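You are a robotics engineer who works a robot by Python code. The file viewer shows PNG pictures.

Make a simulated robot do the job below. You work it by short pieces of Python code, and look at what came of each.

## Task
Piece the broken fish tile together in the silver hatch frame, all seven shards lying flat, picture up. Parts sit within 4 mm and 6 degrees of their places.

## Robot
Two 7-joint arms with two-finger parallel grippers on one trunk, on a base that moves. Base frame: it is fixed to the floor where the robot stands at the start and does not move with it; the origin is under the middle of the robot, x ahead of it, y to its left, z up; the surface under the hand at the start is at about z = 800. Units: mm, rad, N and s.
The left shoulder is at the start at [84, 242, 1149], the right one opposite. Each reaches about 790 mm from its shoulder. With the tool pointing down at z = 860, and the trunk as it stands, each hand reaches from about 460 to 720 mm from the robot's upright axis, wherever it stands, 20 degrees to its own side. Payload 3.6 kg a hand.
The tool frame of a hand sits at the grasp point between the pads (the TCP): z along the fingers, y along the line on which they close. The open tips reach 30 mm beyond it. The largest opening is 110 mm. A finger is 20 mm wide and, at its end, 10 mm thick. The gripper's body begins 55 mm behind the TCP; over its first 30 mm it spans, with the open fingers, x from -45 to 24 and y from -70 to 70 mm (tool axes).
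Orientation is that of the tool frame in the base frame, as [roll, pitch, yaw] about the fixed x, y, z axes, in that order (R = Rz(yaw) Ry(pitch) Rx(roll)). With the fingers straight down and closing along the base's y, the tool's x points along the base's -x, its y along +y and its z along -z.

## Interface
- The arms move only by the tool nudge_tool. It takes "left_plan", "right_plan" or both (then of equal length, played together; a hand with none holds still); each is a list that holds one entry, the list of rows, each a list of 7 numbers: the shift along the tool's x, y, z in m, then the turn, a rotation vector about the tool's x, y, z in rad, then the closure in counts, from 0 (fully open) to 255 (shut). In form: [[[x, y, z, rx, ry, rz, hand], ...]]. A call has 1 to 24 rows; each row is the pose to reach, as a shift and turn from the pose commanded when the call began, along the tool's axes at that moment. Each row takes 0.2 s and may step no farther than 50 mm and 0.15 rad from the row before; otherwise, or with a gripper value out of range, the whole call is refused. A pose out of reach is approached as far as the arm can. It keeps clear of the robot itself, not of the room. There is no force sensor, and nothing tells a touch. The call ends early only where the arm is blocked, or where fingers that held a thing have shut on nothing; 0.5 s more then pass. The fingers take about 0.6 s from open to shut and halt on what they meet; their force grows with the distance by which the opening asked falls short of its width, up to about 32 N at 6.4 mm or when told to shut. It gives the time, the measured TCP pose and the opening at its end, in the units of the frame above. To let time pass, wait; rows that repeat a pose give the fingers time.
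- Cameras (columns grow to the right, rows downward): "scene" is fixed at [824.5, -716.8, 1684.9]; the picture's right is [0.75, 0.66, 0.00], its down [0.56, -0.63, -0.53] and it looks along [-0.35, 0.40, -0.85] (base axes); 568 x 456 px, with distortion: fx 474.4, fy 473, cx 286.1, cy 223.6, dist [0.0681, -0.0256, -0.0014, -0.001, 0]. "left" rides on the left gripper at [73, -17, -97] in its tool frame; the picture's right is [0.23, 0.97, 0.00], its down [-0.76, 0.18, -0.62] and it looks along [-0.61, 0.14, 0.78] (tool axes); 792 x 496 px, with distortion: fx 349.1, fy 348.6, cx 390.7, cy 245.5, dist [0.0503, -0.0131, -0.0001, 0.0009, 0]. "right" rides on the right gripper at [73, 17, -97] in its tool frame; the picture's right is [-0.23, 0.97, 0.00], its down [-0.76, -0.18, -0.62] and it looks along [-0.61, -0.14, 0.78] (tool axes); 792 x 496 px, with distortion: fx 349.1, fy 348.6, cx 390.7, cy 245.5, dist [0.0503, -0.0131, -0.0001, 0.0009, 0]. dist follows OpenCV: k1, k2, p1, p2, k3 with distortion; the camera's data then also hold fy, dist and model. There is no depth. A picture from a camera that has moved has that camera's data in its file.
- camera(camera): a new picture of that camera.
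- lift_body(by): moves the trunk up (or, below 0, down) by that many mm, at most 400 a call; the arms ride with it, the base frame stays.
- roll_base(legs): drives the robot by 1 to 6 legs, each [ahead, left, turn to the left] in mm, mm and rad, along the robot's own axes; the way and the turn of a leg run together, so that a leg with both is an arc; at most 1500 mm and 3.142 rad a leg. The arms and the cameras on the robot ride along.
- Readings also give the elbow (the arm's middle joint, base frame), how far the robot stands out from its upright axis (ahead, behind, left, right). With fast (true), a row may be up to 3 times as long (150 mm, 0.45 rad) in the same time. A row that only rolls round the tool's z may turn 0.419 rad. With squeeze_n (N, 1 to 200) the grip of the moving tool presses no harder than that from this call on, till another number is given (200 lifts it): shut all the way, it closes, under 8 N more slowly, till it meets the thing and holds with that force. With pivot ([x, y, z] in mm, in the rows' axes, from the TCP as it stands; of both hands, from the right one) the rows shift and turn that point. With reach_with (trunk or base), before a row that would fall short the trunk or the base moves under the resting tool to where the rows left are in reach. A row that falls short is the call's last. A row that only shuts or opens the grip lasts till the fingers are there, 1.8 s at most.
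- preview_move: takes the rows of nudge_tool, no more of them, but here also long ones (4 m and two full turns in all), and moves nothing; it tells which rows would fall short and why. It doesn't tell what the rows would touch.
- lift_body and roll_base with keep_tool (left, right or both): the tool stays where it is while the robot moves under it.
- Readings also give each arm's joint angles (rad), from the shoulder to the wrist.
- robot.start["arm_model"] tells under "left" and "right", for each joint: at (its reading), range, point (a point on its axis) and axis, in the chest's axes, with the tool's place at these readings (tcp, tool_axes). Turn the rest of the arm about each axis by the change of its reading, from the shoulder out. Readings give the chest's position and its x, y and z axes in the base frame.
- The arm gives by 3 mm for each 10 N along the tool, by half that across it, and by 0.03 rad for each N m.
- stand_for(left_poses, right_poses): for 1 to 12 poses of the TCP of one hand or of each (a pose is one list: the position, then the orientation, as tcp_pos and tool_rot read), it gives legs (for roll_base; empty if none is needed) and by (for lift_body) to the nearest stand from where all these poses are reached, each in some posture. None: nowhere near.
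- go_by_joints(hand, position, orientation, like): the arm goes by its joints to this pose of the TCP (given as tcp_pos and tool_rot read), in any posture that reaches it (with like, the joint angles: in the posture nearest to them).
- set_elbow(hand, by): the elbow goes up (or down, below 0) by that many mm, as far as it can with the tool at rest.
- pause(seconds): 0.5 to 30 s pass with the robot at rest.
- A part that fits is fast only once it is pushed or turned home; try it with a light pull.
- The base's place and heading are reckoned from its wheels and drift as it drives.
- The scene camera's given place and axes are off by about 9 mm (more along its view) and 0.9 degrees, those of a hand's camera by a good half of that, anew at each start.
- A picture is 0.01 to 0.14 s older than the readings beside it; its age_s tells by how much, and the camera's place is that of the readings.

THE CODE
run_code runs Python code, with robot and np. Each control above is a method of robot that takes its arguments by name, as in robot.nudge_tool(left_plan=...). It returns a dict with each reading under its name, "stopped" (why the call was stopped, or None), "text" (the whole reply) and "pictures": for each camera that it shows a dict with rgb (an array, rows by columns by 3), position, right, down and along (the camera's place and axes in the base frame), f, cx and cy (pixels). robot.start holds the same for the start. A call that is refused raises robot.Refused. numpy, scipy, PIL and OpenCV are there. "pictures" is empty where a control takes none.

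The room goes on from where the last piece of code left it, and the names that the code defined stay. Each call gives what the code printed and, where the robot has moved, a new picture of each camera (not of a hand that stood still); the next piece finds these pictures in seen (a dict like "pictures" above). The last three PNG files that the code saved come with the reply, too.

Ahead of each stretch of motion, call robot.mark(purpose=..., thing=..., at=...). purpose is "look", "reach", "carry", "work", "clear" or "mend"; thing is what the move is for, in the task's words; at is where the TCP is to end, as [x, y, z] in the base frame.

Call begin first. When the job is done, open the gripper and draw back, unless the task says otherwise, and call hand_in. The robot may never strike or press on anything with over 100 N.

Request:
begin()

```text
The code runs in /workdir/runs/start0.
clock: 0.0
left_tcp_pos: [408.0, -48.4, 1072.6]
left_tool_rot: [-3.141, 0.0, -3.141]
left_grip_width: 110.1
left_joint angles: [2.171, 0.086, -1.66, 1.656, 2.545, -1.798, 2.096]
left_elbow: [371.8, 240.4, 1277.2]
right_tcp_pos: [281.8, -339.2, 1116.3]
right_tool_rot: [3.141, -0.001, -3.141]
right_grip_width: 109.8
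right_joint angles: [0.555, 2.512, -0.147, 2.409, 2.848, -1.41, 0.799]
right_elbow: [19.1, -430.8, 1391.0]
trunk travel left (down, up): [-266.0, 497.0]
robot x, y, heading: [-1.3, 2.9, -0.001]
stands out: [467.0, 270.0, 306.0, 503.0]
chest position: [65.9, -0.1, 1152.8]
chest axes: [[0.9837, 0.0, -0.18], [0.0, 1.0, 0.0002], [0.18, -0.0002, 0.9837]]
at 0 s; pictures: scene, right, left
```

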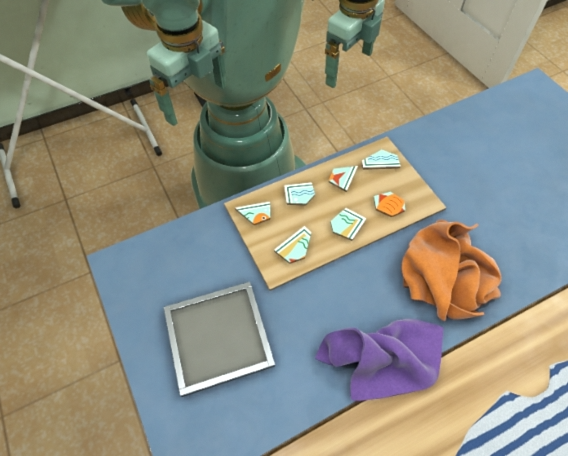

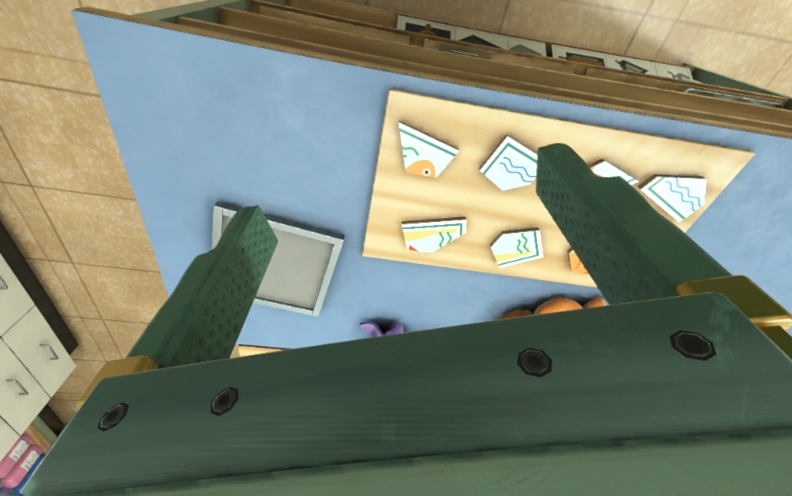

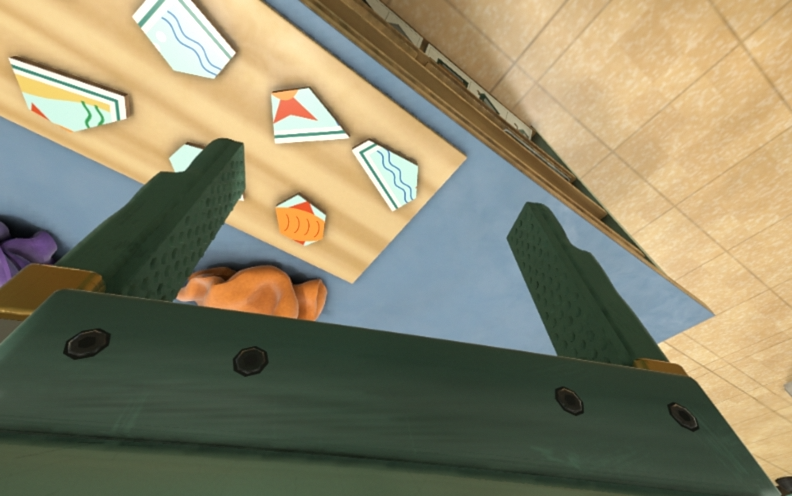

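```python
import cv2, json, pickle
from PIL import Image
S=robot.start
print(S.keys())
for k,v in S['pictures'].items():
    print(k,{kk:(vv if kk!='rgb' else vv.shape) for kk,vv in v.items()})
print(json.dumps(S['arm_model'],default=lambda o:o.tolist())[:4000])
im=S['pictures']['scene']['rgb']
Image.fromarray(im[120:410,150:460]).resize((310*4,290*4),Image.LANCZOS).save('scene_crop.png')
import os; print(os.getcwd(), os.listdir('.'))
```

```text
dict_keys(['stopped', 'text', 'clock', 'left_tcp_pos', 'left_tool_rot', 'left_grip_width', 'left_joint angles', 'left_elbow', 'right_tcp_pos', 'right_tool_rot', 'right_grip_width', 'right_joint angles', 'right_elbow', 'trunk travel left (down, up)', 'robot x, y, heading', 'stands out', 'chest position', 'chest axes', 'pictures', 'arm_model'])
scene {'position': array([ 824.5, -716.8, 1684.9]), 'right': array([0.7478, 0.6639, 0.    ]), 'down': array([ 0.5637, -0.6349, -0.5284]), 'along': array([-0.3508,  0.3951, -0.849 ]), 'f': 474.4, 'cx': 286.1, 'cy': 223.6, 'fy': 473.0, 'dist': array([ 0.0681, -0.0256, -0.0014, -0.001 ,  0.    ]), 'model': 'radial', 'age_s': 0.103, 'rgb': (456, 568, 3)}
right {'position': array([ 210. , -322.4, 1214.1]), 'right': array([0.2265, 0.9741, 0.002 ]), 'down': array([ 0.7622, -0.1784,  0.6223]), 'along': array([ 0.6064, -0.1394, -0.7828]), 'f': 349.1, 'cx': 390.7, 'cy': 245.5, 'fy': 348.6, 'dist': array([ 0.0503, -0.0131, -0.0001,  0.0009,  0.    ]), 'model': 'radial', 'age_s': 0.094, 'rgb': (496, 792, 3)}
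left {'position': array([ 336. ,  -65.2, 1170.1]), 'right': array([-0.2262,  0.9741, -0.0017]), 'down': array([0.7606, 0.1777, 0.6245]), 'along': array([ 0.6086,  0.1399, -0.7811]), 'f': 349.1, 'cx': 390.7, 'cy': 245.5, 'fy': 348.6, 'dist': array([ 0.0503, -0.0131, -0.0001,  0.0009,  0.    ]), 'model': 'radial', 'age_s': 0.096, 'rgb': (496, 792, 3)}
{"left": {"at": [2.17067, 0.085, -1.65946, 1.65632, 2.54399, -1.79699, 2.09701], "range": [[-1.15192, 2.96706], [-0.40143, 2.56563], [-2.56563, 2.56563], [0.03491, 2.51327], [-2.86234, 2.86234], [-2.86234, 2.86234], [-3.00197, 3.00197]], "point": [[19.5, 173.9, 0.2], [19.5, 241.9, 0.2], [96.4, 249.9, 52.8], [279.5, 239.5, 175.0], [308.2, 147.7, 184.6], [317.8, -47.4, 170.3], [327.7, -47.5, 116.2]], "axis": [[0.0, -1.0, 0.0002], [-0.5649, 0.0002, 0.8252], [-0.8222, -0.085, -0.5629], [0.5565, 0.088, -0.8262], [-0.0491, 0.9961, 0.0731], [-0.827, 0.4352, 0.3558], [-0.181, 0.0012, 0.9835]], "slides": [false, false, false, false, false, false, false], "tcp": [352.2, -47.6, -16.6], "tool_axes": [[-0.9835, -0.0004, -0.181], [-0.0002, 1.0, -0.0013], [0.181, -0.0012, -0.9835]]}, "right": {"at": [0.55554, 2.51135, -0.14608, 2.40908, 2.84838, -1.41023, 0.79866], "range": [[-1.15192, 2.96706], [-0.40143, 2.56563], [-2.56563, 2.56563], [0.03491, 2.51327], [-2.86234, 2.86234], [-2.86234, 2.86234], [-3.00197, 3.00197]], "point": [[19.4, -173.5, 0.2], [19.4, -241.5, 0.2], [-20.5, -296.7, 64.5], [-87.8, -428.8, 227.5], [6.9, -409.7, 231.3], [185.0, -339.3, 190.2], [194.9, -339.2, 136.1]], "axis": [[0.0, -1.0, 0.0002], [-0.8494, -0.0001, -0.5278], [-0.4264, -0.5892, 0.6863], [-0.1841, 0.7994, 0.5719], [0.9092, 0.3595, -0.2098], [0.7008, -0.6033, -0.3806], [0.1798, 0.0004, -0.9837]], "slides": [false, false, false, false, false, false, false], "tcp":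 [219.1, -339.2, 3.3], "tool_axes": [[-0.9837, -0.001, -0.1798], [-0.001, 1.0, 0.0002], [0.1798, 0.0004, -0.9837]]}}
/workdir/runs/start0 ['now.json', '.link', 'scene_crop.png', '.new', '.mark', '.shown', 'printed.txt', 'pics']
at 0 s; pictures: scene_crop.png
```

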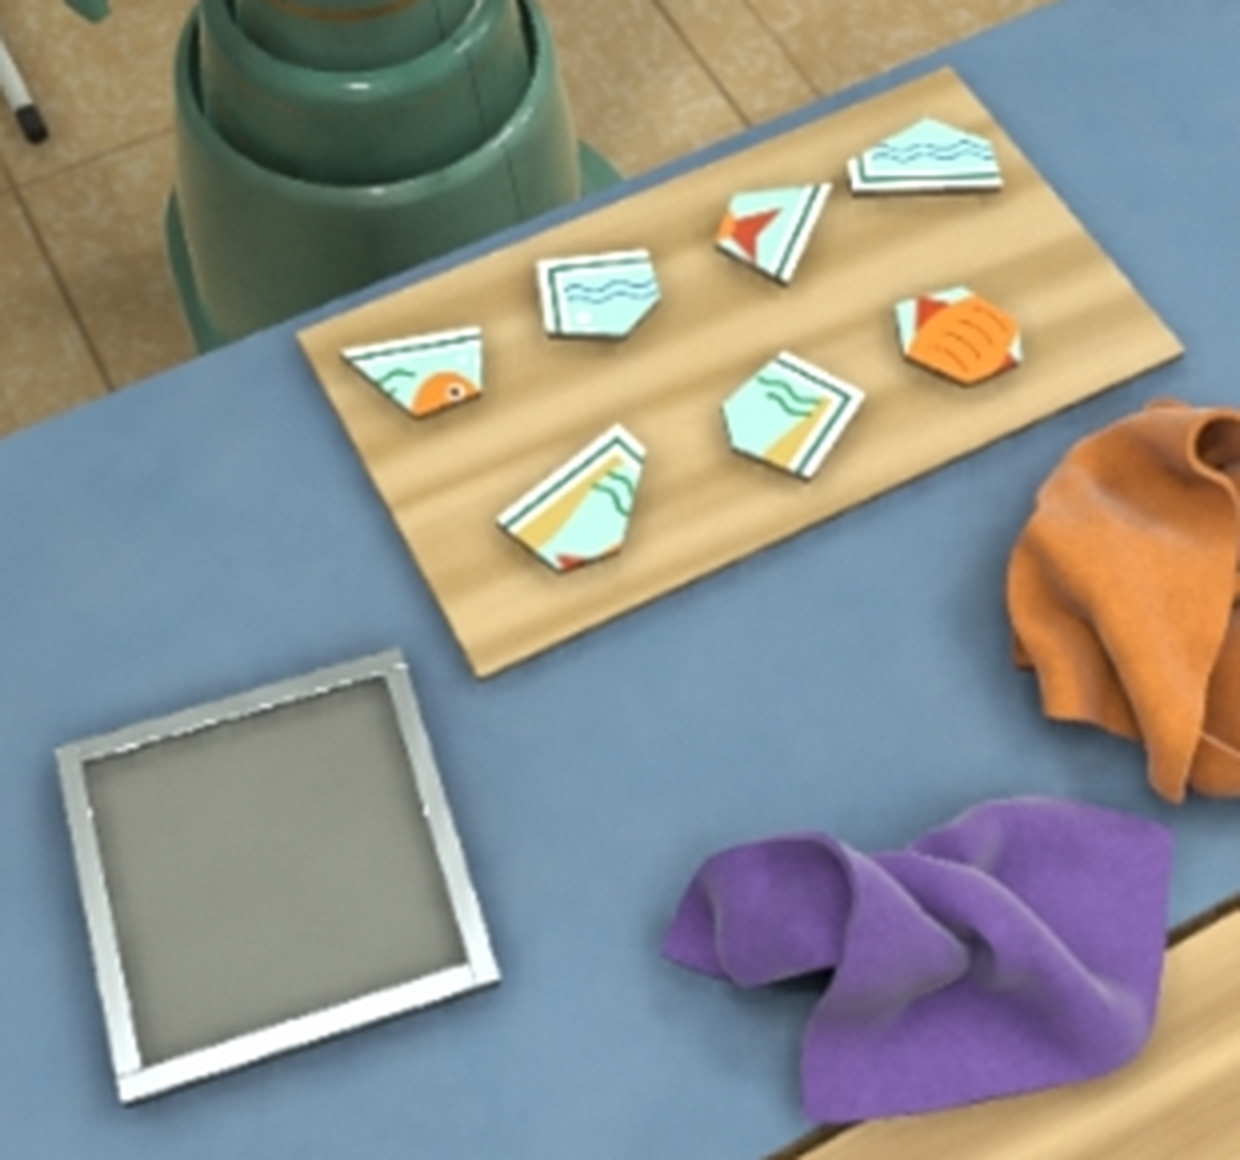

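```python
from scipy.spatial.transform import Rotation as Rot
def camR(c): 
    R=np.stack([c['right'],c['down'],c['along']],1).astype(float)
    u,s,vt=np.linalg.svd(R); return u@vt
def Kmat(c): return np.array([[c['f'],0,c['cx']],[0,c['fy'],c['cy']],[0,0,1.]])
def proj(c,P):
    P=np.asarray(P,float); sh=P.shape[:-1]
    Q=(P.reshape(-1,3)-c['position'])@camR(c)
    x=Q[:,0]/Q[:,2]; y=Q[:,1]/Q[:,2]
    k1,k2,p1,p2,k3=c['dist']; r2=x*x+y*y
    rad=1+k1*r2+k2*r2*r2
    xd=x*rad+2*p1*x*y+p2*(r2+2*x*x); yd=y*rad+p1*(r2+2*y*y)+2*p2*x*y
    uv=np.stack([c['f']*xd+c['cx'],c['fy']*yd+c['cy']],1)
    uv[(Q[:,2]<=0)|(r2>3.0)]=-1e4
    return uv.reshape(sh+(2,))
def rays(c,uv):
    uv=np.asarray(uv,float).reshape(-1,1,2)
    n=cv2.undistortPointsIter(uv,Kmat(c),np.array(c['dist'],float),None,None,(3,50,1e-9)).reshape(-1,2)
    d=np.c_[n,np.ones(len(n))]@camR(c).T
    return d/np.linalg.norm(d,axis=1,keepdims=True)
def back(c,uv,z):
    d=rays(c,uv); t=(z-c['position'][2])/d[:,2]
    return c['position']+d*t[:,None]
def ortho(c,x0,x1,y0,y1,z,s=3):
    # picture: up = +x, left = +y
    xs=x1-(np.arange(int((x1-x0)*s))+.5)/s; ys=y1-(np.arange(int((y1-y0)*s))+.5)/s
    X,Y=np.meshgrid(xs,ys,indexing='ij')
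    uv=proj(c,np.stack([X,Y,np.full_like(X,z)],-1)).astype(np.float32)
    return cv2.remap(c['rgb'],uv[...,0],uv[...,1],cv2.INTER_CUBIC)
def grid(im,x0,x1,y0,y1,s,step=50):
    im=im.copy()
    for x in range(int(np.ceil(x0/step))*step,int(x1)+1,step):
        r=int((x1-x)*s); cv2.line(im,(0,r),(15,r),(255,0,0),1); cv2.putText(im,str(x),(16,r+4),0,.4,(255,0,0),1)
    for y in range(int(np.ceil(y0/step))*step,int(y1)+1,step):
        r=int((y1-y)*s); cv2.line(im,(r,0),(r,15),(255,0,0),1); cv2.putText(im,str(y),(r-15,28),0,.4,(255,0,0),1)
        for x in range(int(np.ceil(x0/step))*step,int(x1)+1,step):
            cv2.drawMarker(im,(r,int((x1-x)*s)),(255,0,0),cv2.MARKER_CROSS,6,1)
    return im
P0=S['pictures']
for k in P0:
    Image.fromarray(grid(ortho(P0[k],280,750,-640,60,808,2),280,750,-640,60,2)).save(f'o_{k}.png')
```

```text
at 0 s; pictures: o_scene.png, o_right.png, o_left.png
```

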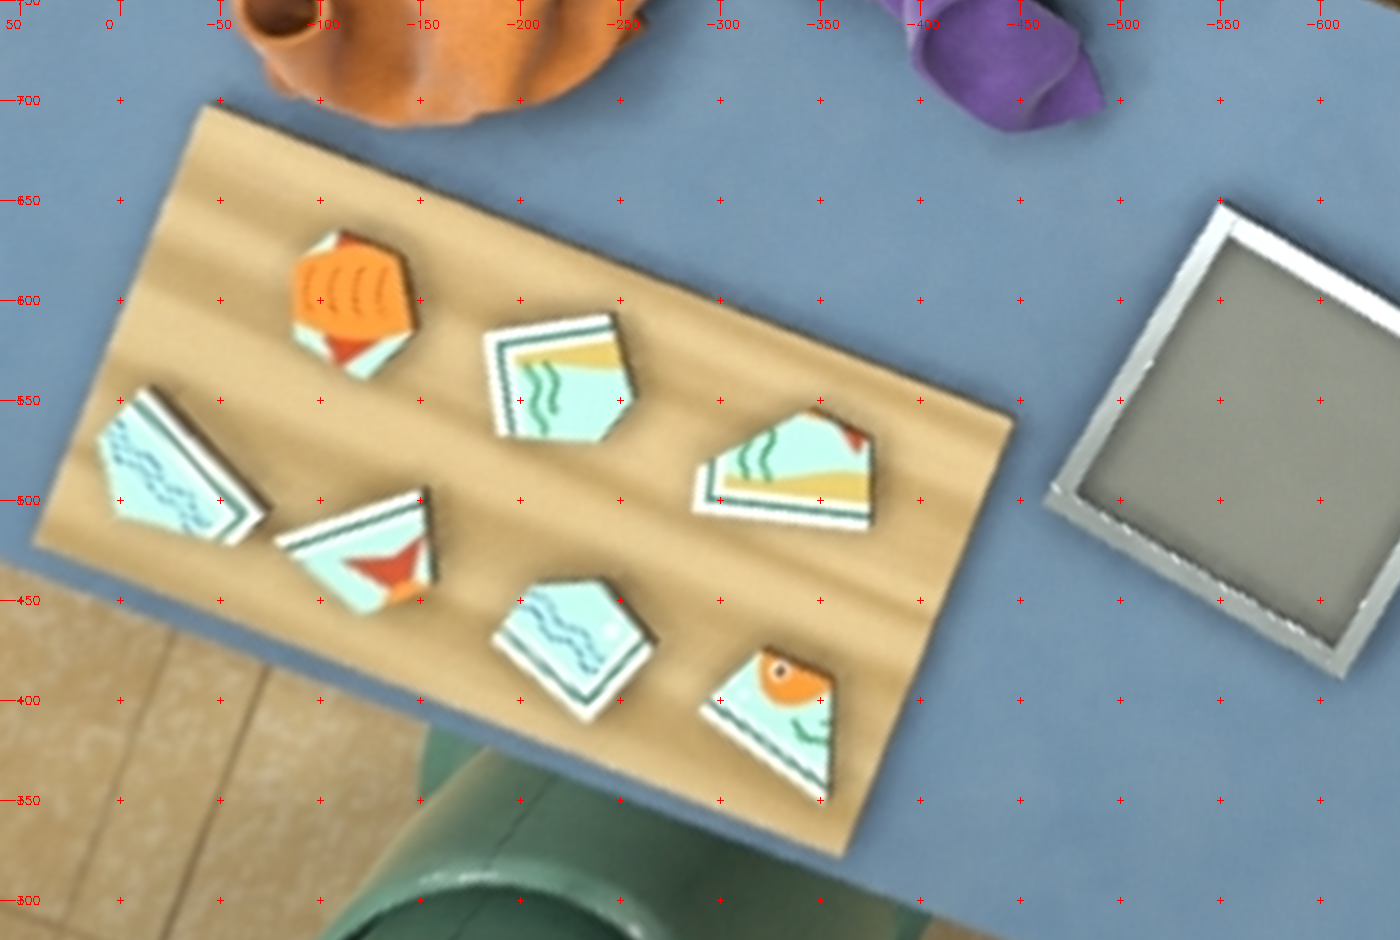

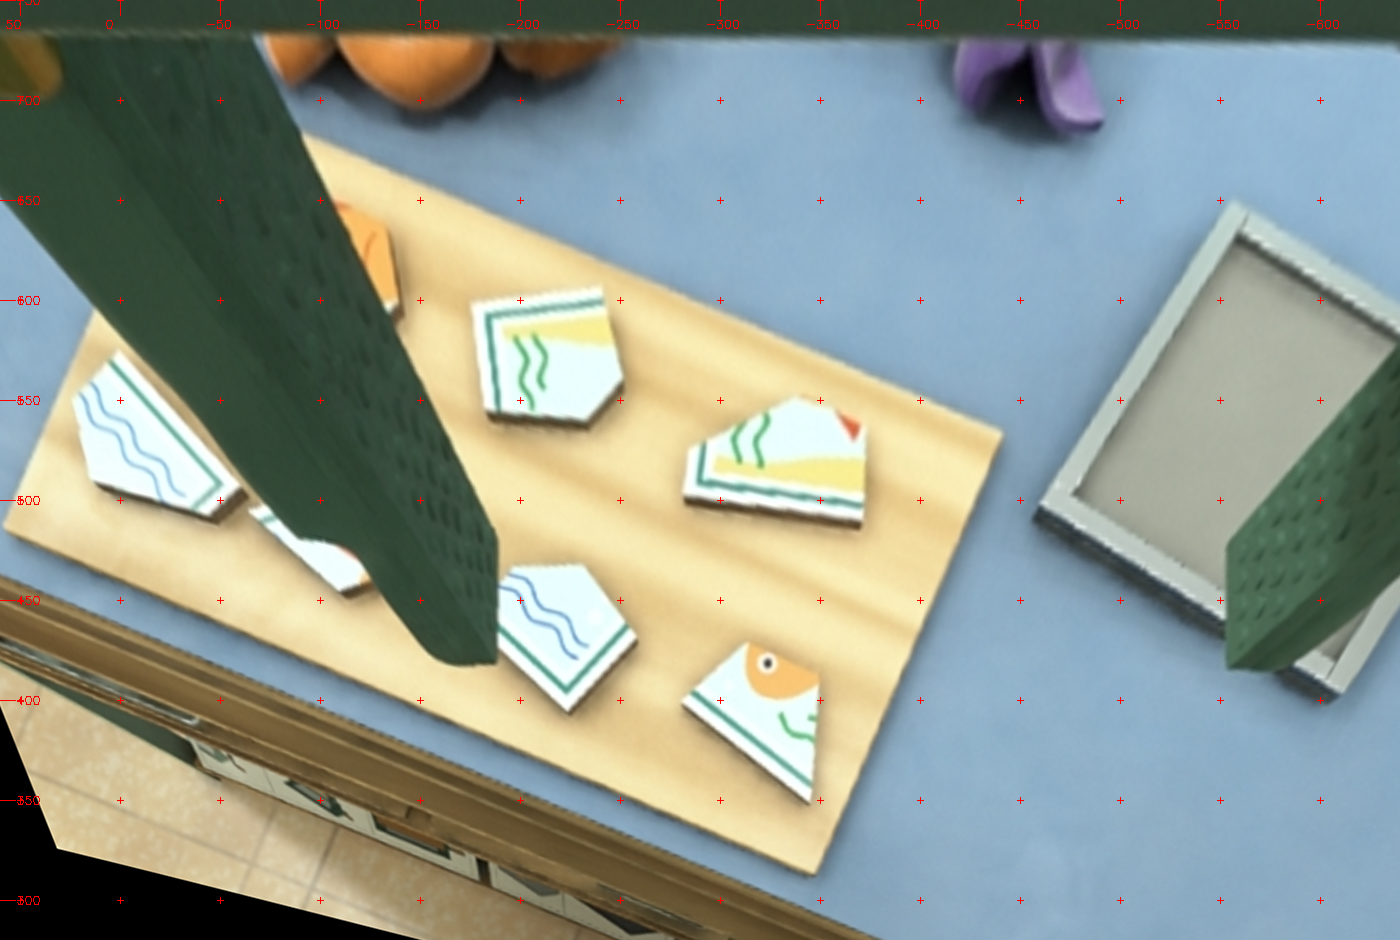

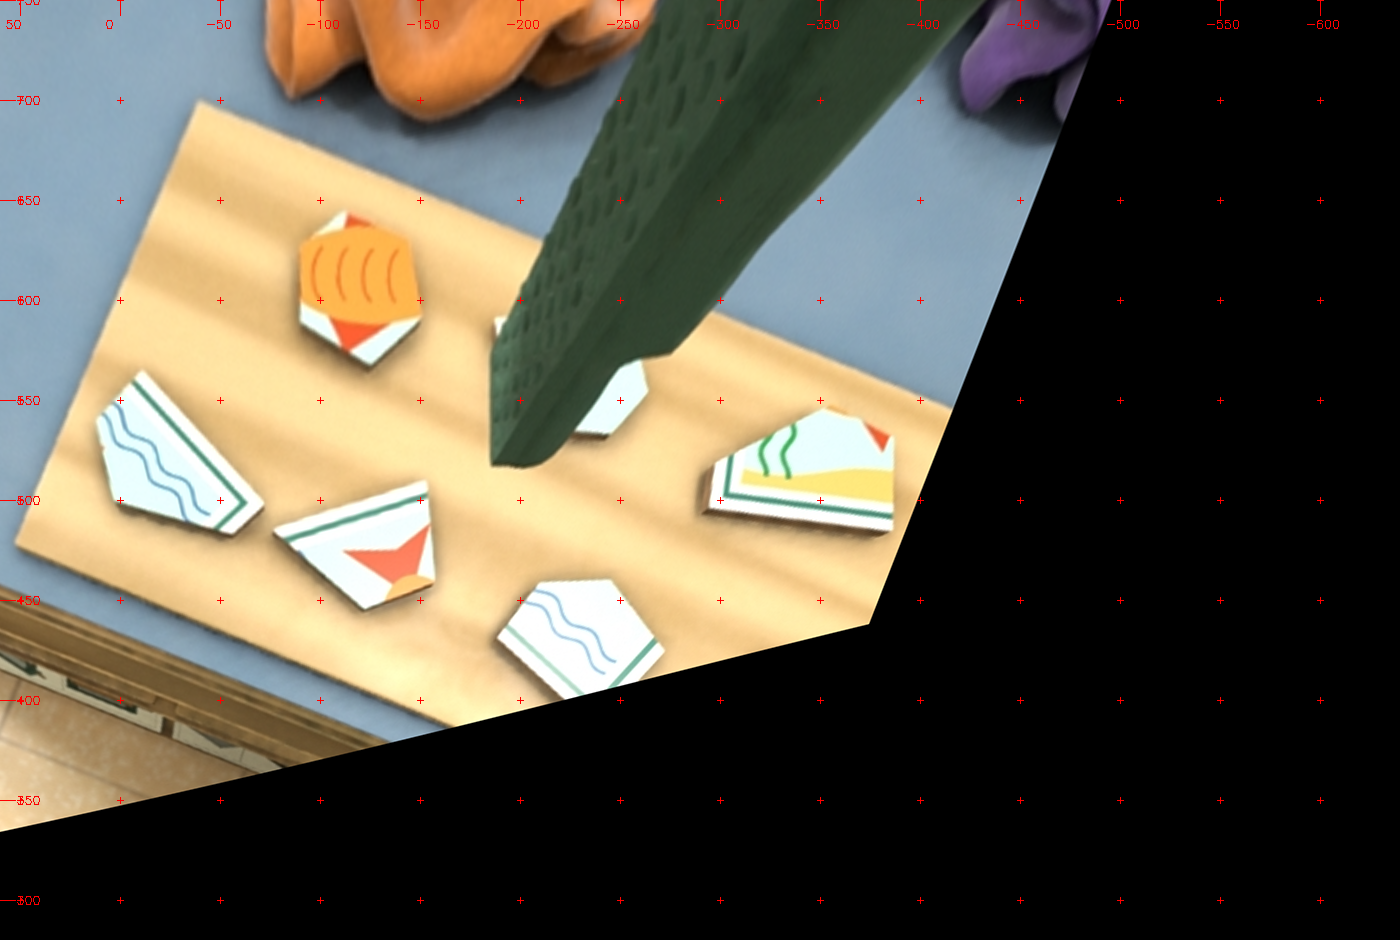

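```python
from scipy.ndimage import map_coordinates, gaussian_filter
from scipy.optimize import least_squares
np.set_printoptions(precision=2,suppress=True,linewidth=160)
init={'scene':{
'A':[(340,230),(402,250),(414,332),(363,381),(294,334),(293,265)],
'B':[(484,334),(611,314),(634,396),(600,441),(498,435)],
'C':[(693,511),(700,466),(808,411),(871,437),(869,529)],
'D':[(146,388),(266,513),(232,545),(117,516),(97,437)],
'E':[(275,541),(424,488),(432,585),(363,614)],
'F':[(492,637),(535,582),(604,580),(652,645),(589,722)],
'G':[(699,709),(763,649),(832,679),(827,801)]},
'right':{
'B':[(472,303),(602,287),(623,380),(589,421),(486,412)],
'C':[(684,495),(689,448),(799,396),(866,425),(862,520)],
'D':[(119,352),None,(213,516),(92,479),(73,401)],
'F':[None,None,(584,565),(637,636),(570,712)],
'G':[(683,703),(747,643),(820,674),(810,803)]},
'left':{
'A':[(346,211),(408,236),(422,316),(370,366),(300,321),(300,247)],
'C':[(709,510),(715,463),(826,406),(894,435),(893,531)],
'D':[(142,370),(264,503),(233,534),(114,501),(96,420)],
'E':[(274,531),(427,481),(435,584),(364,609)],
'F':[(497,637),(540,582),(611,580),(665,650),None]}}
obs0={}
for cam in init:
    for s,pts in init[cam].items():
        W=[None if p is None else np.array([750-p[1]/2,60-p[0]/2,808]) for p in pts]
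        for i,w in enumerate(W):
            if w is not None: obs0[(cam,s,i)]=proj(P0[cam],w)
        print(cam,s,[None if (W[i] is None or W[(i+1)%len(W)] is None) else round(float(np.linalg.norm(W[i]-W[(i+1)%len(W)])),1) for i in range(len(W))])
def crop(c,u0,v0,u1,v1,k,name,pts=None):
    im=cv2.resize(c['rgb'][v0:v1,u0:u1],None,fx=k,fy=k,interpolation=cv2.INTER_CUBIC)
    if pts is not None:
        for p in pts: cv2.drawMarker(im,(int(round((p[0]-u0+.5)*k-.5)),int(round((p[1]-v0+.5)*k-.5))),(255,0,0),cv2.MARKER_CROSS,9,1)
    Image.fromarray(im).save(name)
crop(P0['right'],190,180,360,330,7,'c1.png')
crop(P0['right'],380,100,600,280,6,'c2.png')
crop(P0['scene'],155,275,285,400,9,'c3.png')
```

```text
scene A [32.6, 41.4, 35.4, 41.7, 34.5, 29.3]
scene B [64.3, 42.6, 28.2, 51.1, 51.0]
scene C [22.8, 60.6, 34.1, 46.0, 88.5]
scene D [86.6, 23.3, 59.3, 40.7, 34.6]
scene E [79.1, 48.7, 37.4, 57.2]
scene F [34.9, 34.5, 40.4, 49.7, 64.5]
scene G [43.9, 37.6, 61.1, 78.8]
right B [65.5, 47.7, 26.6, 51.7, 54.9]
right C [23.6, 60.8, 36.5, 47.5, 89.9]
right D [None, None, 63.3, 40.1, 33.6]
right F [None, None, 44.3, 50.7, None]
right G [43.9, 39.7, 64.7, 80.8]
left A [33.4, 40.6, 36.1, 41.6, 37.0, 29.2]
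left C [23.7, 62.4, 37.0, 48.0, 92.6]
left D [90.2, 21.9, 61.7, 41.5, 34.0]
left E [80.5, 51.7, 37.6, 59.5]
left F [34.9, 35.5, 44.2, None, None]
at 0 s; pictures: c1.png, c2.png, c3.png
```

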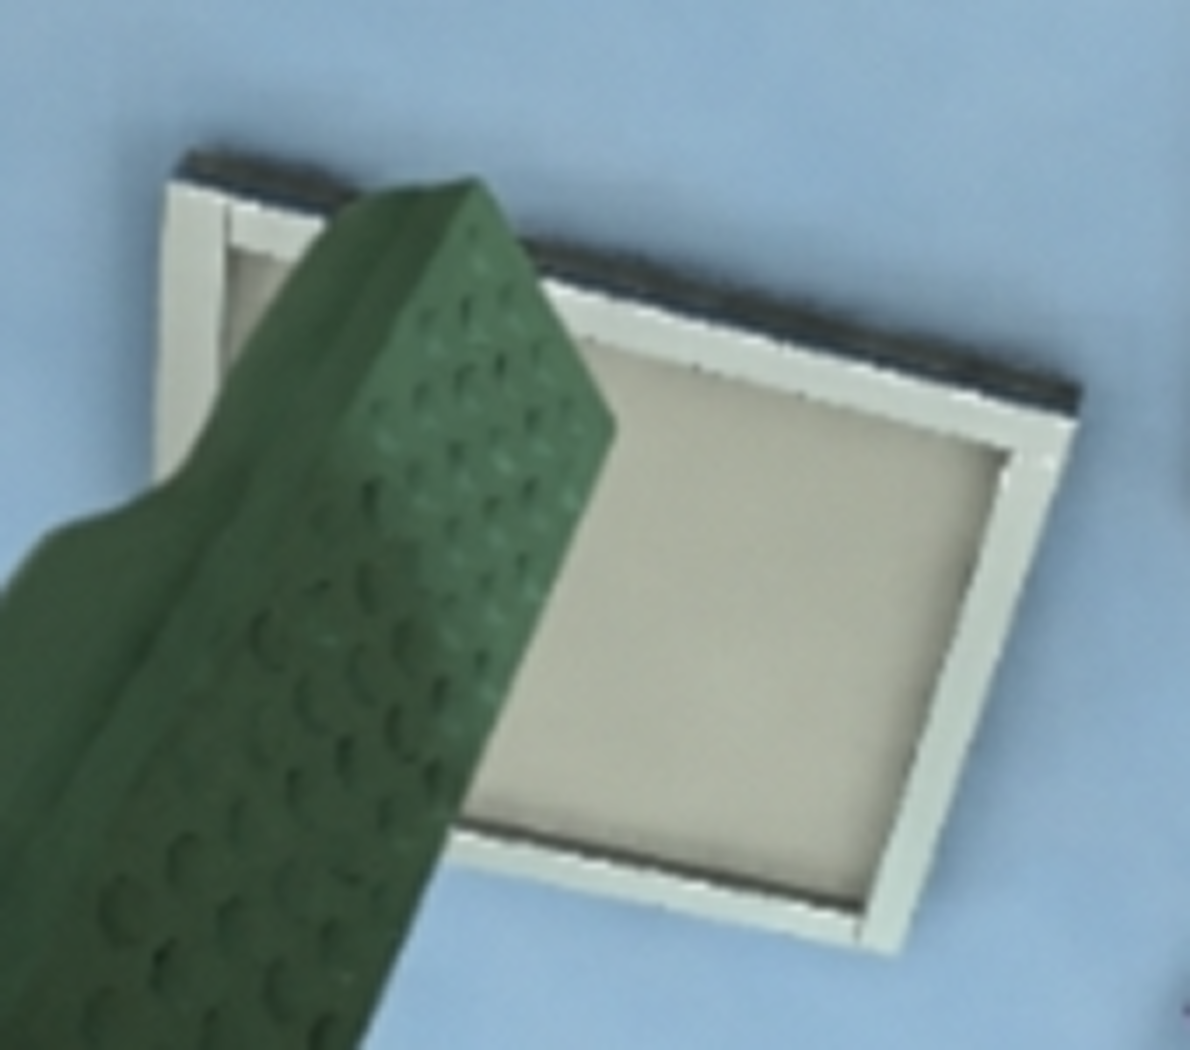

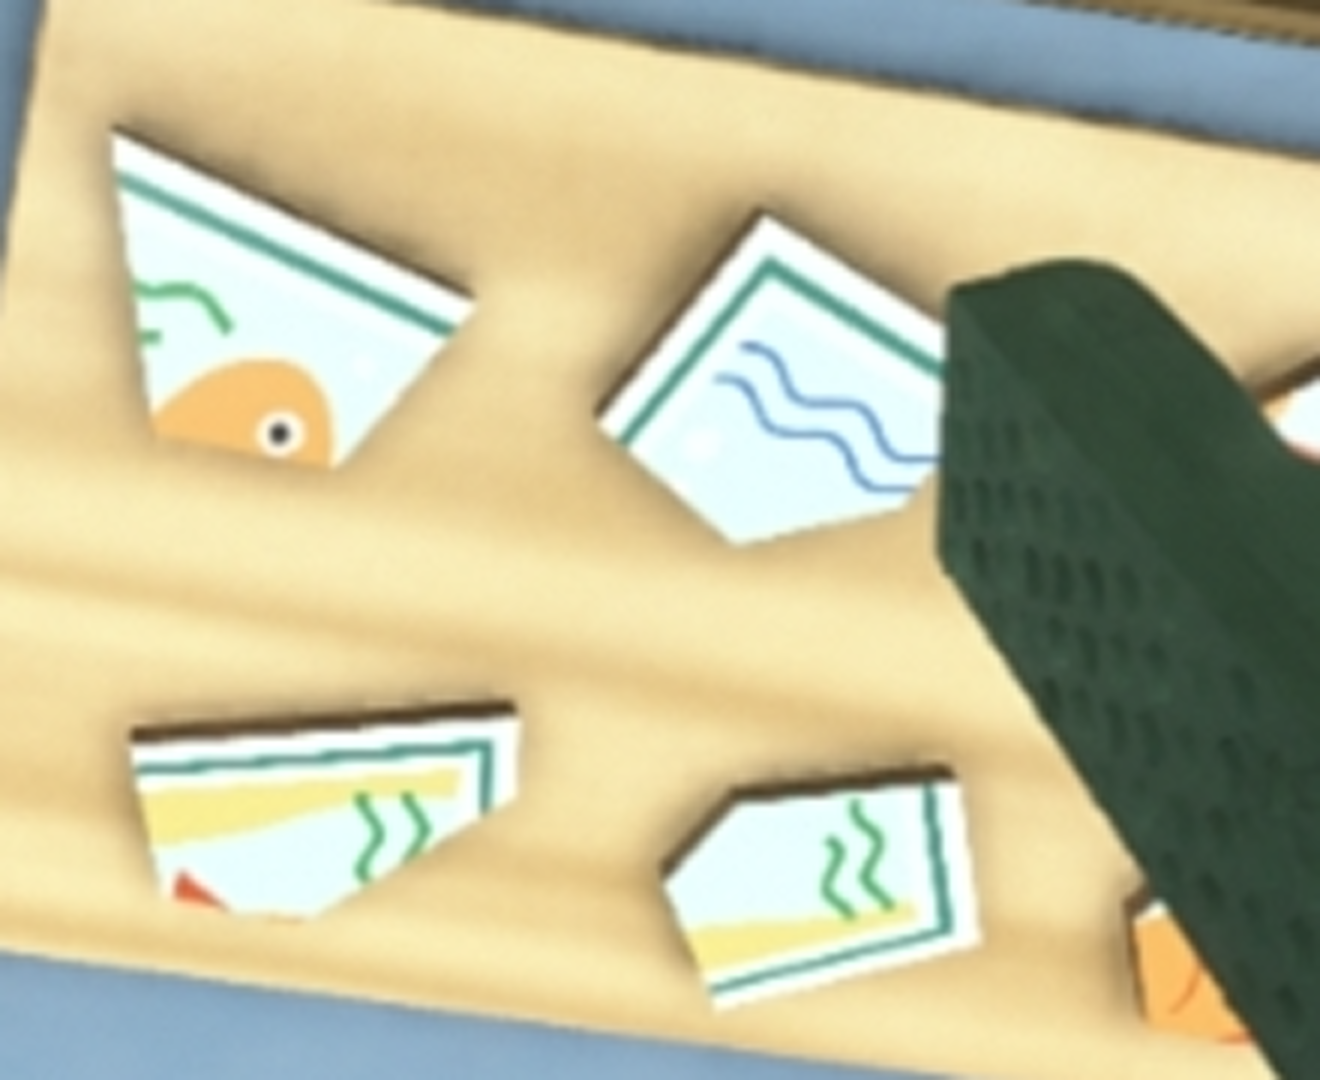

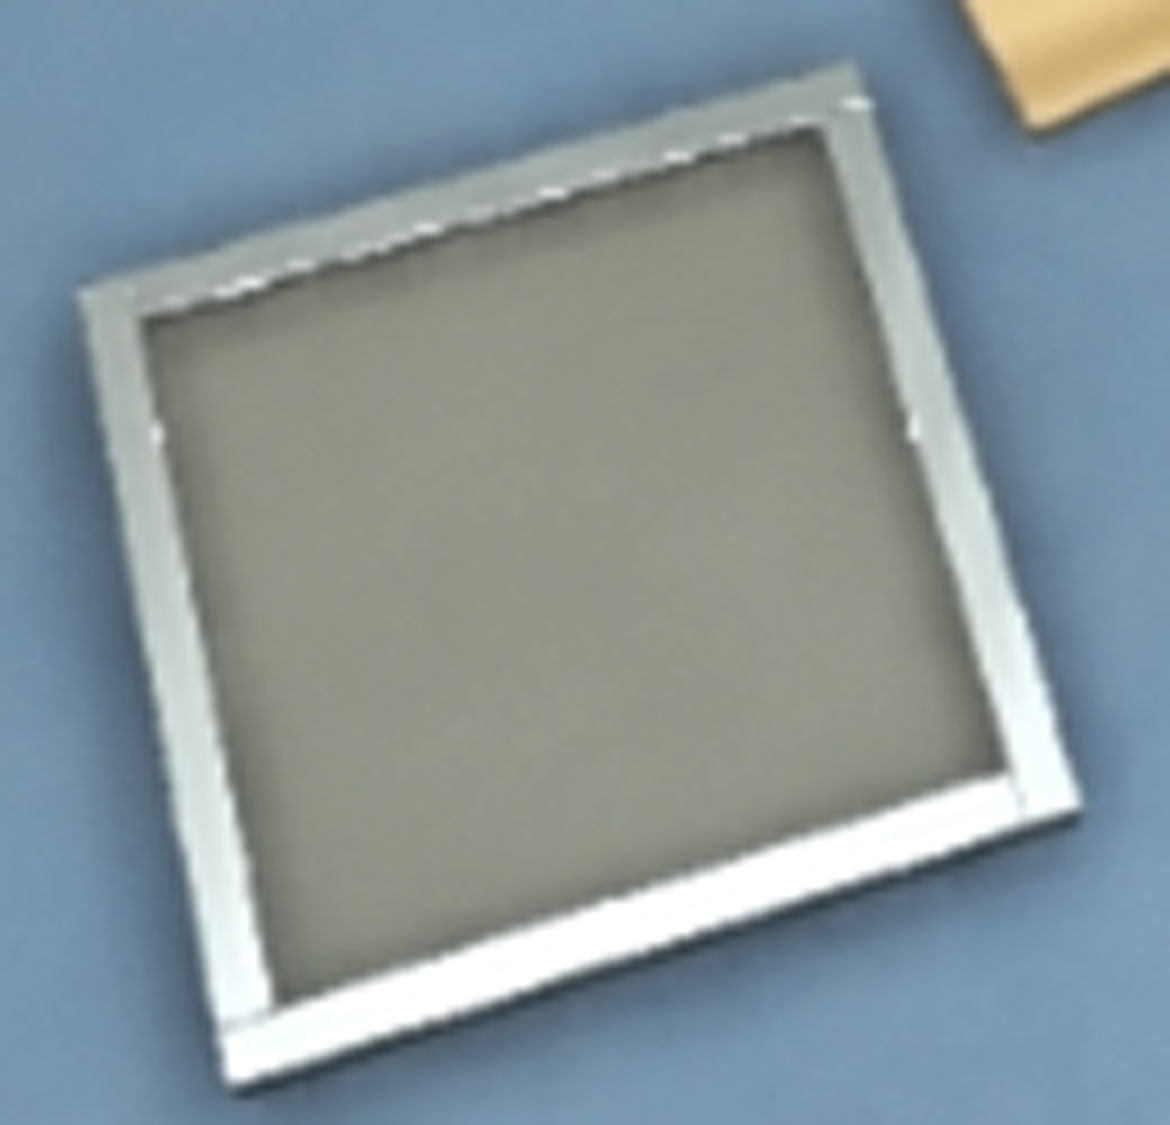

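```python
def undist(c,uv):
    return cv2.undistortPointsIter(np.asarray(uv,float).reshape(-1,1,2),Kmat(c),np.array(c['dist'],float),None,None,(3,50,1e-9)).reshape(-1,2)
def dist_(c,n):
    n=np.asarray(n,float); x=n[...,0]; y=n[...,1]
    k1,k2,p1,p2,k3=c['dist']; r2=x*x+y*y; rad=1+k1*r2+k2*r2*r2
    xd=x*rad+2*p1*x*y+p2*(r2+2*x*x); yd=y*rad+p1*(r2+2*y*y)+2*p2*x*y
    return np.stack([c['f']*xd+c['cx'],c['fy']*yd+c['cy']],-1)
def samp(img,uv):
    return np.stack([map_coordinates(img[...,k],[uv[...,1],uv[...,0]],order=1,mode='nearest') for k in range(3)],-1)
def edgepts(c,a,b,cen,w=2.5,trim=2.5,white=True):
    # sub-pixel points of the edge a-b (pixels) where the inside is bright white/blue
    img=c['rgb'].astype(float)
    na,nb=undist(c,[a,b]); L=np.linalg.norm(np.array(a)-b)
    if L<2*trim+2: return np.zeros((0,2))
    t=np.linspace(trim/L,1-trim/L,max(3,int(L-2*trim)))
    p=dist_(c,na+(nb-na)*t[:,None]); d=(np.array(b)-a)/L; n=np.array([d[1],-d[0]])
    if n@(np.array(a)-cen)<0: n=-n
    s=np.arange(-w-2,w+2.01,.25)
    pr=samp(img,p[:,None]+s[None,:,None]*n)
    out=[]
    H,W=img.shape[:2]
    for i in range(len(p)):
        if not(3<p[i,0]<W-4 and 3<p[i,1]<H-4): continue
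        bl=pr[i,:,2]; g=-(bl[4:]-bl[:-4]); sg=s[2:-2]
        ok=np.abs(sg)<=w; j=np.argmax(np.where(ok,g,-1e9))+2
        hi=pr[i,max(j-7,0)]; lo=pr[i,min(j+7,len(s)-1)]
        if hi[2]<205 or hi[2]-lo[2]<40: continue
        if lo[1]>lo[0]+8 and lo[1]<150: continue   # a finger in front
        m=(hi[2]+lo[2])/2; seg=bl[max(j-7,0):j+8]; ss=s[max(j-7,0):j+8]
        k=np.where((seg[:-1]>=m)&(seg[1:]<m))[0]
        if len(k)==0: continue
        k=k[0]; out.append(p[i]+n*(ss[k]+.25*(seg[k]-m)/(seg[k]-seg[k+1])))
    return np.array(out).reshape(-1,2)
NV={'A':6,'B':5,'C':5,'D':5,'E':4,'F':5,'G':4}
def adj(c,p):
    d=dict(c); R=camR(c); R2=R@Rot.from_rotvec(p[3:6]).as_matrix()
    d['position']=c['position']+R@p[:3]; d['right'],d['down'],d['along']=R2.T; return d
def cp(u0,v0,k,x,y): return np.array([u0+(x+.5)/k-.5,v0+(y+.5)/k-.5])
# frame corners: 0 near-left,1 far-left,2 far-right,3 near-right (outer O, inner I)
fo={('scene','O',0):cp(155,275,9,856,62),('scene','O',1):cp(155,275,9,1082,805),('scene','O',2):cp(155,275,9,229,1087),('scene','O',3):cp(155,275,9,76,291),
('scene','I',0):cp(155,275,9,823,126),('scene','I',1):cp(155,275,9,1008,771),('scene','I',2):cp(155,275,9,274,1009),('scene','I',3):cp(155,275,9,139,318),
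('right','O',0):cp(190,180,7,1080,420),('right','O',1):cp(190,180,7,900,957),('right','O',3):cp(190,180,7,166,180),
('right','I',0):cp(190,180,7,1010,450),('right','I',1):cp(190,180,7,863,914),('right','I',3):cp(190,180,7,228,245)}
names=list(NV); off=np.cumsum([0]+[NV[s] for s in names])
V0=np.vstack([[[750-p[1]/2,60-p[0]/2] for p in init['scene'][s]] for s in names])
def R2(a): return np.array([[np.cos(a),-np.sin(a)],[np.sin(a),np.cos(a)]])
SQ=np.array([[-1,1],[1,1],[1,-1],[-1,-1]])/2
def res(x):
    cams={k:adj(P0[k],x[6*i:6*i+6]) for i,k in enumerate(['scene','right','left'])}
    z=x[18]; f=x[19:25]; V=x[25:].reshape(-1,2); r=[]
    for (cam,s,i),uv in obs0.items():
        r+=list((proj(cams[cam],np.r_[V[off[names.index(s)]+i],z])-uv)/.5)
    for (cam,t,i),uv in fo.items():
        q=f[:2]+R2(f[2])@SQ[i]*(f[3] if t=='O' else f[4])
        r+=list((proj(cams[cam],np.r_[q,f[5]])-uv)/.4)
    r+=list(x[:3]/6)+list(x[3:6]/.009)+list(x[6:9]/3)+list(x[9:12]/.005)+list(x[12:15]/3)+list(x[15:18]/.005)
    return np.array(r)
x0=np.r_[np.zeros(18),808,530,-580,-.56,175,152,808,V0.ravel()]
sol=least_squares(res,x0,x_scale='jac'); x=sol.x
print(np.sqrt(np.mean(sol.fun**2))); print(x[:18].reshape(3,6)*[1,1,1,57.3,57.3,57.3]); print(x[18],x[19:25],np.degrees(x[21]))
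V=x[25:].reshape(-1,2); poly={s:V[off[i]:off[i+1]] for i,s in enumerate(names)}
for s in names: print(s,poly[s].mean(0),np.linalg.norm(poly[s]-np.roll(poly[s],-1,0),axis=1))
xb0=x.copy()
crop(P0['right'],150,180,310,390,5,'f1.png'); crop(P0['right'],520,130,740,320,5,'f2.png')
```

```text
0.5695666523216719
[[ -0.12 -12.23  -4.16   0.05   0.     1.25]
 [ -1.3    0.05   0.53   0.04   0.15  -0.38]
 [ -0.45  -0.34   2.43  -0.28   0.09   0.16]]
822.2424158557506 [ 518.18 -575.23   -0.55  174.33  151.16  820.17] -31.797710673435684
A [ 599.65 -115.67] [31.95 39.7  34.56 40.27 35.19 28.1 ]
B [ 555.11 -220.85] [63.13 44.27 26.42 49.92 51.83]
C [ 509.65 -329.86] [22.61 59.23 35.05 45.98 87.54]
D [512.13 -25.59] [86.49 20.63 59.53 39.43 32.48]
E [ 470.89 -123.7 ] [77.07 49.34 36.06 56.91]
F [ 430.42 -222.26] [33.5  33.68 42.11 49.15 64.43]
G [ 389.96 -323.36] [42.52 38.05 62.11 77.99]
at 0 s; pictures: f1.png, f2.png
```

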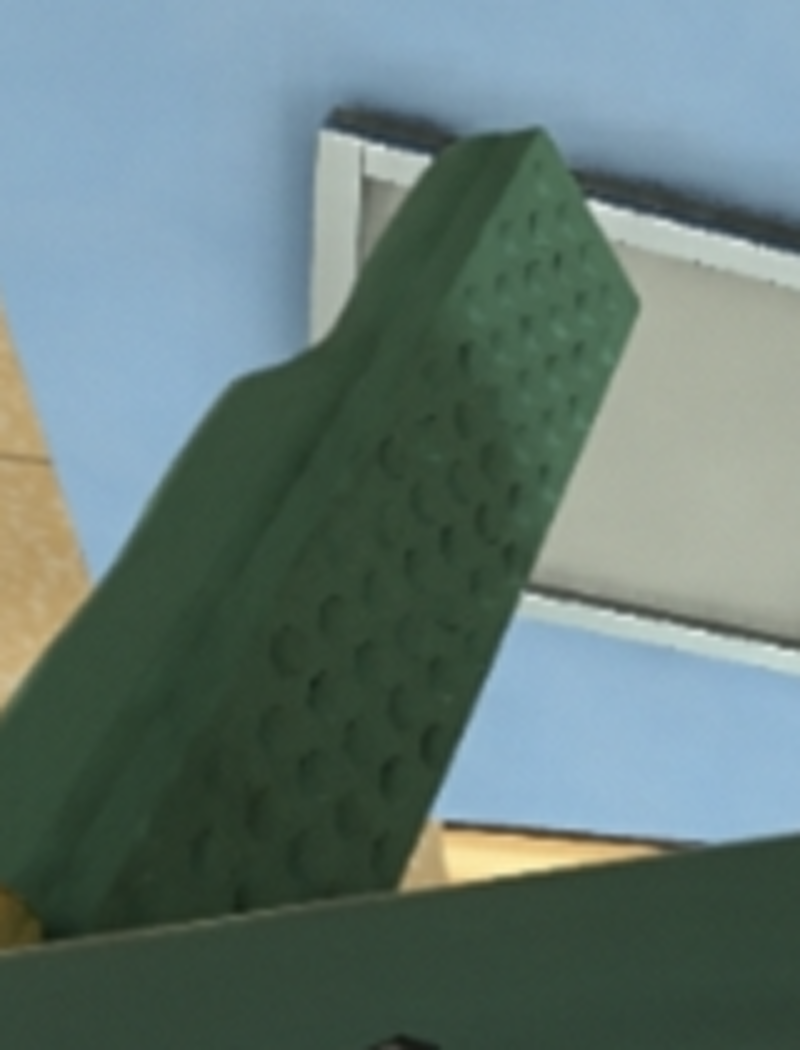

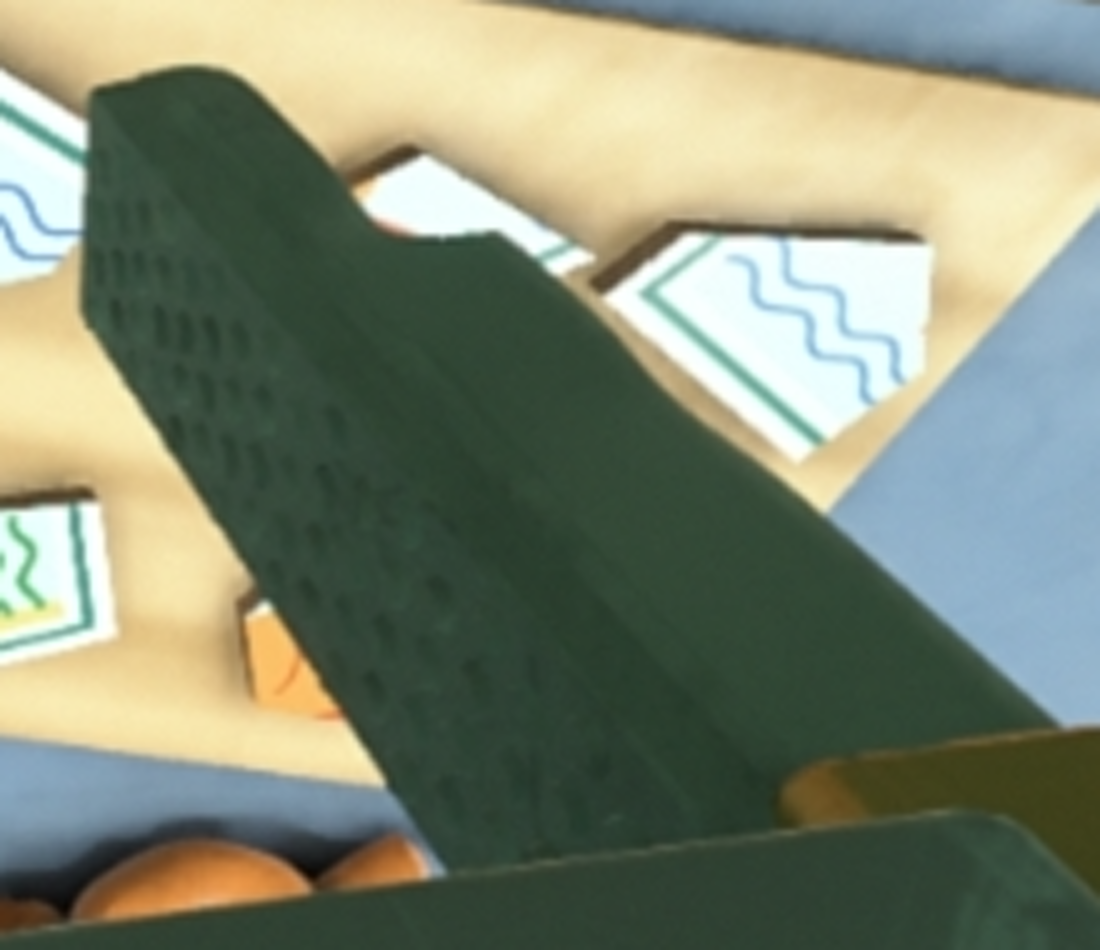

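```python
def toolT(r,h='right'):
    return np.array(r[h+'_tcp_pos'],float), Rot.from_euler('xyz',r[h+'_tool_rot']).as_matrix()
print(S['right_tcp_pos'],S['right_tool_rot'])
p,R=toolT(S)
print('cam in tool',R.T@(P0['right']['position']-p)); print((R.T@camR(P0['right'])*1000))
fobs=[cp(150,180,5,540,126),cp(150,180,5,641,305),cp(520,130,5,90,91),cp(520,130,5,80,316)]
for q,o in zip([(10,-55,30),(-10,-55,30),(10,55,30),(-10,55,30)],fobs):
    d=rays(P0['right'],o)[0]; dt=R.T@d; ct=R.T@(P0['right']['position']-p)
    print(proj(P0['right'],p+R@q),o, ct+dt*(30-ct[2])/dt[2])
# puzzle: tile coordinates, u = picture up, v = picture left
pairs=[(('A',0),('C',2)),(('A',1),('G',1)),(('A',2),('F',1)),(('A',3),('D',3)),(('A',4),('E',2)),(('A',5),('B',2)),
(('B',1),('C',3)),(('C',1),('G',2)),(('G',0),('F',2)),(('F',0),('D',4)),(('D',2),('E',3)),(('E',1),('B',3))]
walls=[('B',0,(-1,0)),('B',4,(0,-1)),('C',4,(-1,0)),('C',0,(0,1)),('G',3,(0,1)),('F',3,(0,1)),('F',4,(1,0)),('D',0,(1,0)),('D',1,(0,-1)),('E',0,(0,-1))]
up0=dict(A=180,B=189,C=-7,D=-46,E=110,F=139,G=54)
c0=dict(A=(0,0),B=(-50,-45),C=(-50,35),D=(50,-35),E=(10,-50),F=(50,45),G=(-10,50))
def solve_puzzle(poly):
    def tp(x): return {s:(poly[s]-poly[s].mean(0))@R2(x[3*i+2]).T+x[3*i:3*i+2] for i,s in enumerate(names)}
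    def rs(x):
        T=tp(x); r=[]; g=x[21]; h=x[22]
        for (s,i),(t,j) in pairs:
            a,b=T[s][i],T[s][(i+1)%NV[s]]; c,d=T[t][j],T[t][(j+1)%NV[t]]
            e=(b-a)/np.linalg.norm(b-a); n=np.array([-e[1],e[0]])
            if n@(a-T[s].mean(0))<0:n=-n
            r+=[(c-b)@n-g,(d-a)@n-g,.3*(c-b)@e,.3*(d-a)@e]
        for s,i,n in walls: r+=[T[s][i]@n-h,T[s][(i+1)%NV[s]]@n-h]
        return np.array(r)
    x0=np.r_[np.array([[*c0[s],-np.radians(up0[s])] for s in names]).ravel(),1,75]
    so=least_squares(rs,x0); return tp(so.x),so.x,so.fun
T,xp,fun=solve_puzzle(poly); print(xp[21:],np.abs(fun).max(),np.degrees(xp[2:21:3]))
camsA={k:adj(P0[k],xb0[6*i:6*i+6]) for i,k in enumerate(['scene','right','left'])}
src=dict(A='left',B='right',C='left',D='left',E='left',F='scene',G='right')
k=5; N=170*k; U,Vv=np.meshgrid(85-(np.arange(N)+.5)/k,85-(np.arange(N)+.5)/k,indexing='ij'); out=np.zeros((N,N,3),np.uint8)
for i,s in enumerate(names):
    W=(np.stack([U,Vv],-1)-xp[3*i:3*i+2])@R2(xp[3*i+2])+poly[s].mean(0)
    uv=proj(camsA[src[s]],np.concatenate([W,np.full((N,N,1),xb0[18])],-1)).astype(np.float32)
    im=cv2.remap(P0[src[s]]['rgb'],uv[...,0],uv[...,1],cv2.INTER_CUBIC)
    m=np.zeros((N,N),np.uint8); pp=((85-T[s][:,::-1])*k).astype(np.int32); cv2.fillPoly(m,[pp],1); out[m>0]=im[m>0]
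    for j,q in enumerate(pp): cv2.putText(out,f'{s}{j}',tuple((q*.8+pp.mean(0)*.2-[10,-5]).astype(int)),0,.5,(0,0,0),2)
Image.fromarray(out).save('puz.png')
```

```text
[281.8, -339.2, 1116.3] [3.141, -0.001, -3.141]
cam in tool [ 71.89  16.9  -97.72]
[[-227.02 -761.47 -607.15]
 [ 973.89 -178.53 -140.23]
 [  -1.62 -623.13  782.12]]
[256.88 198.8 ] [257.6 204.8] [  7.22 -56.06  30.  ]
[277.33 235.86] [277.8 240.6] [-12.58 -55.95  30.  ]
[527.   140.67] [537.6 147.8] [ 6.19 58.9  30.  ]
[526.26 186.89] [535.6 192.8] [-13.74  58.75  30.  ]
[ 0.48 75.64] 1.055099170114153 [-176.32 -188.06    6.6    47.13 -107.52 -137.29  -52.85]
at 0 s; pictures: puz.png
```

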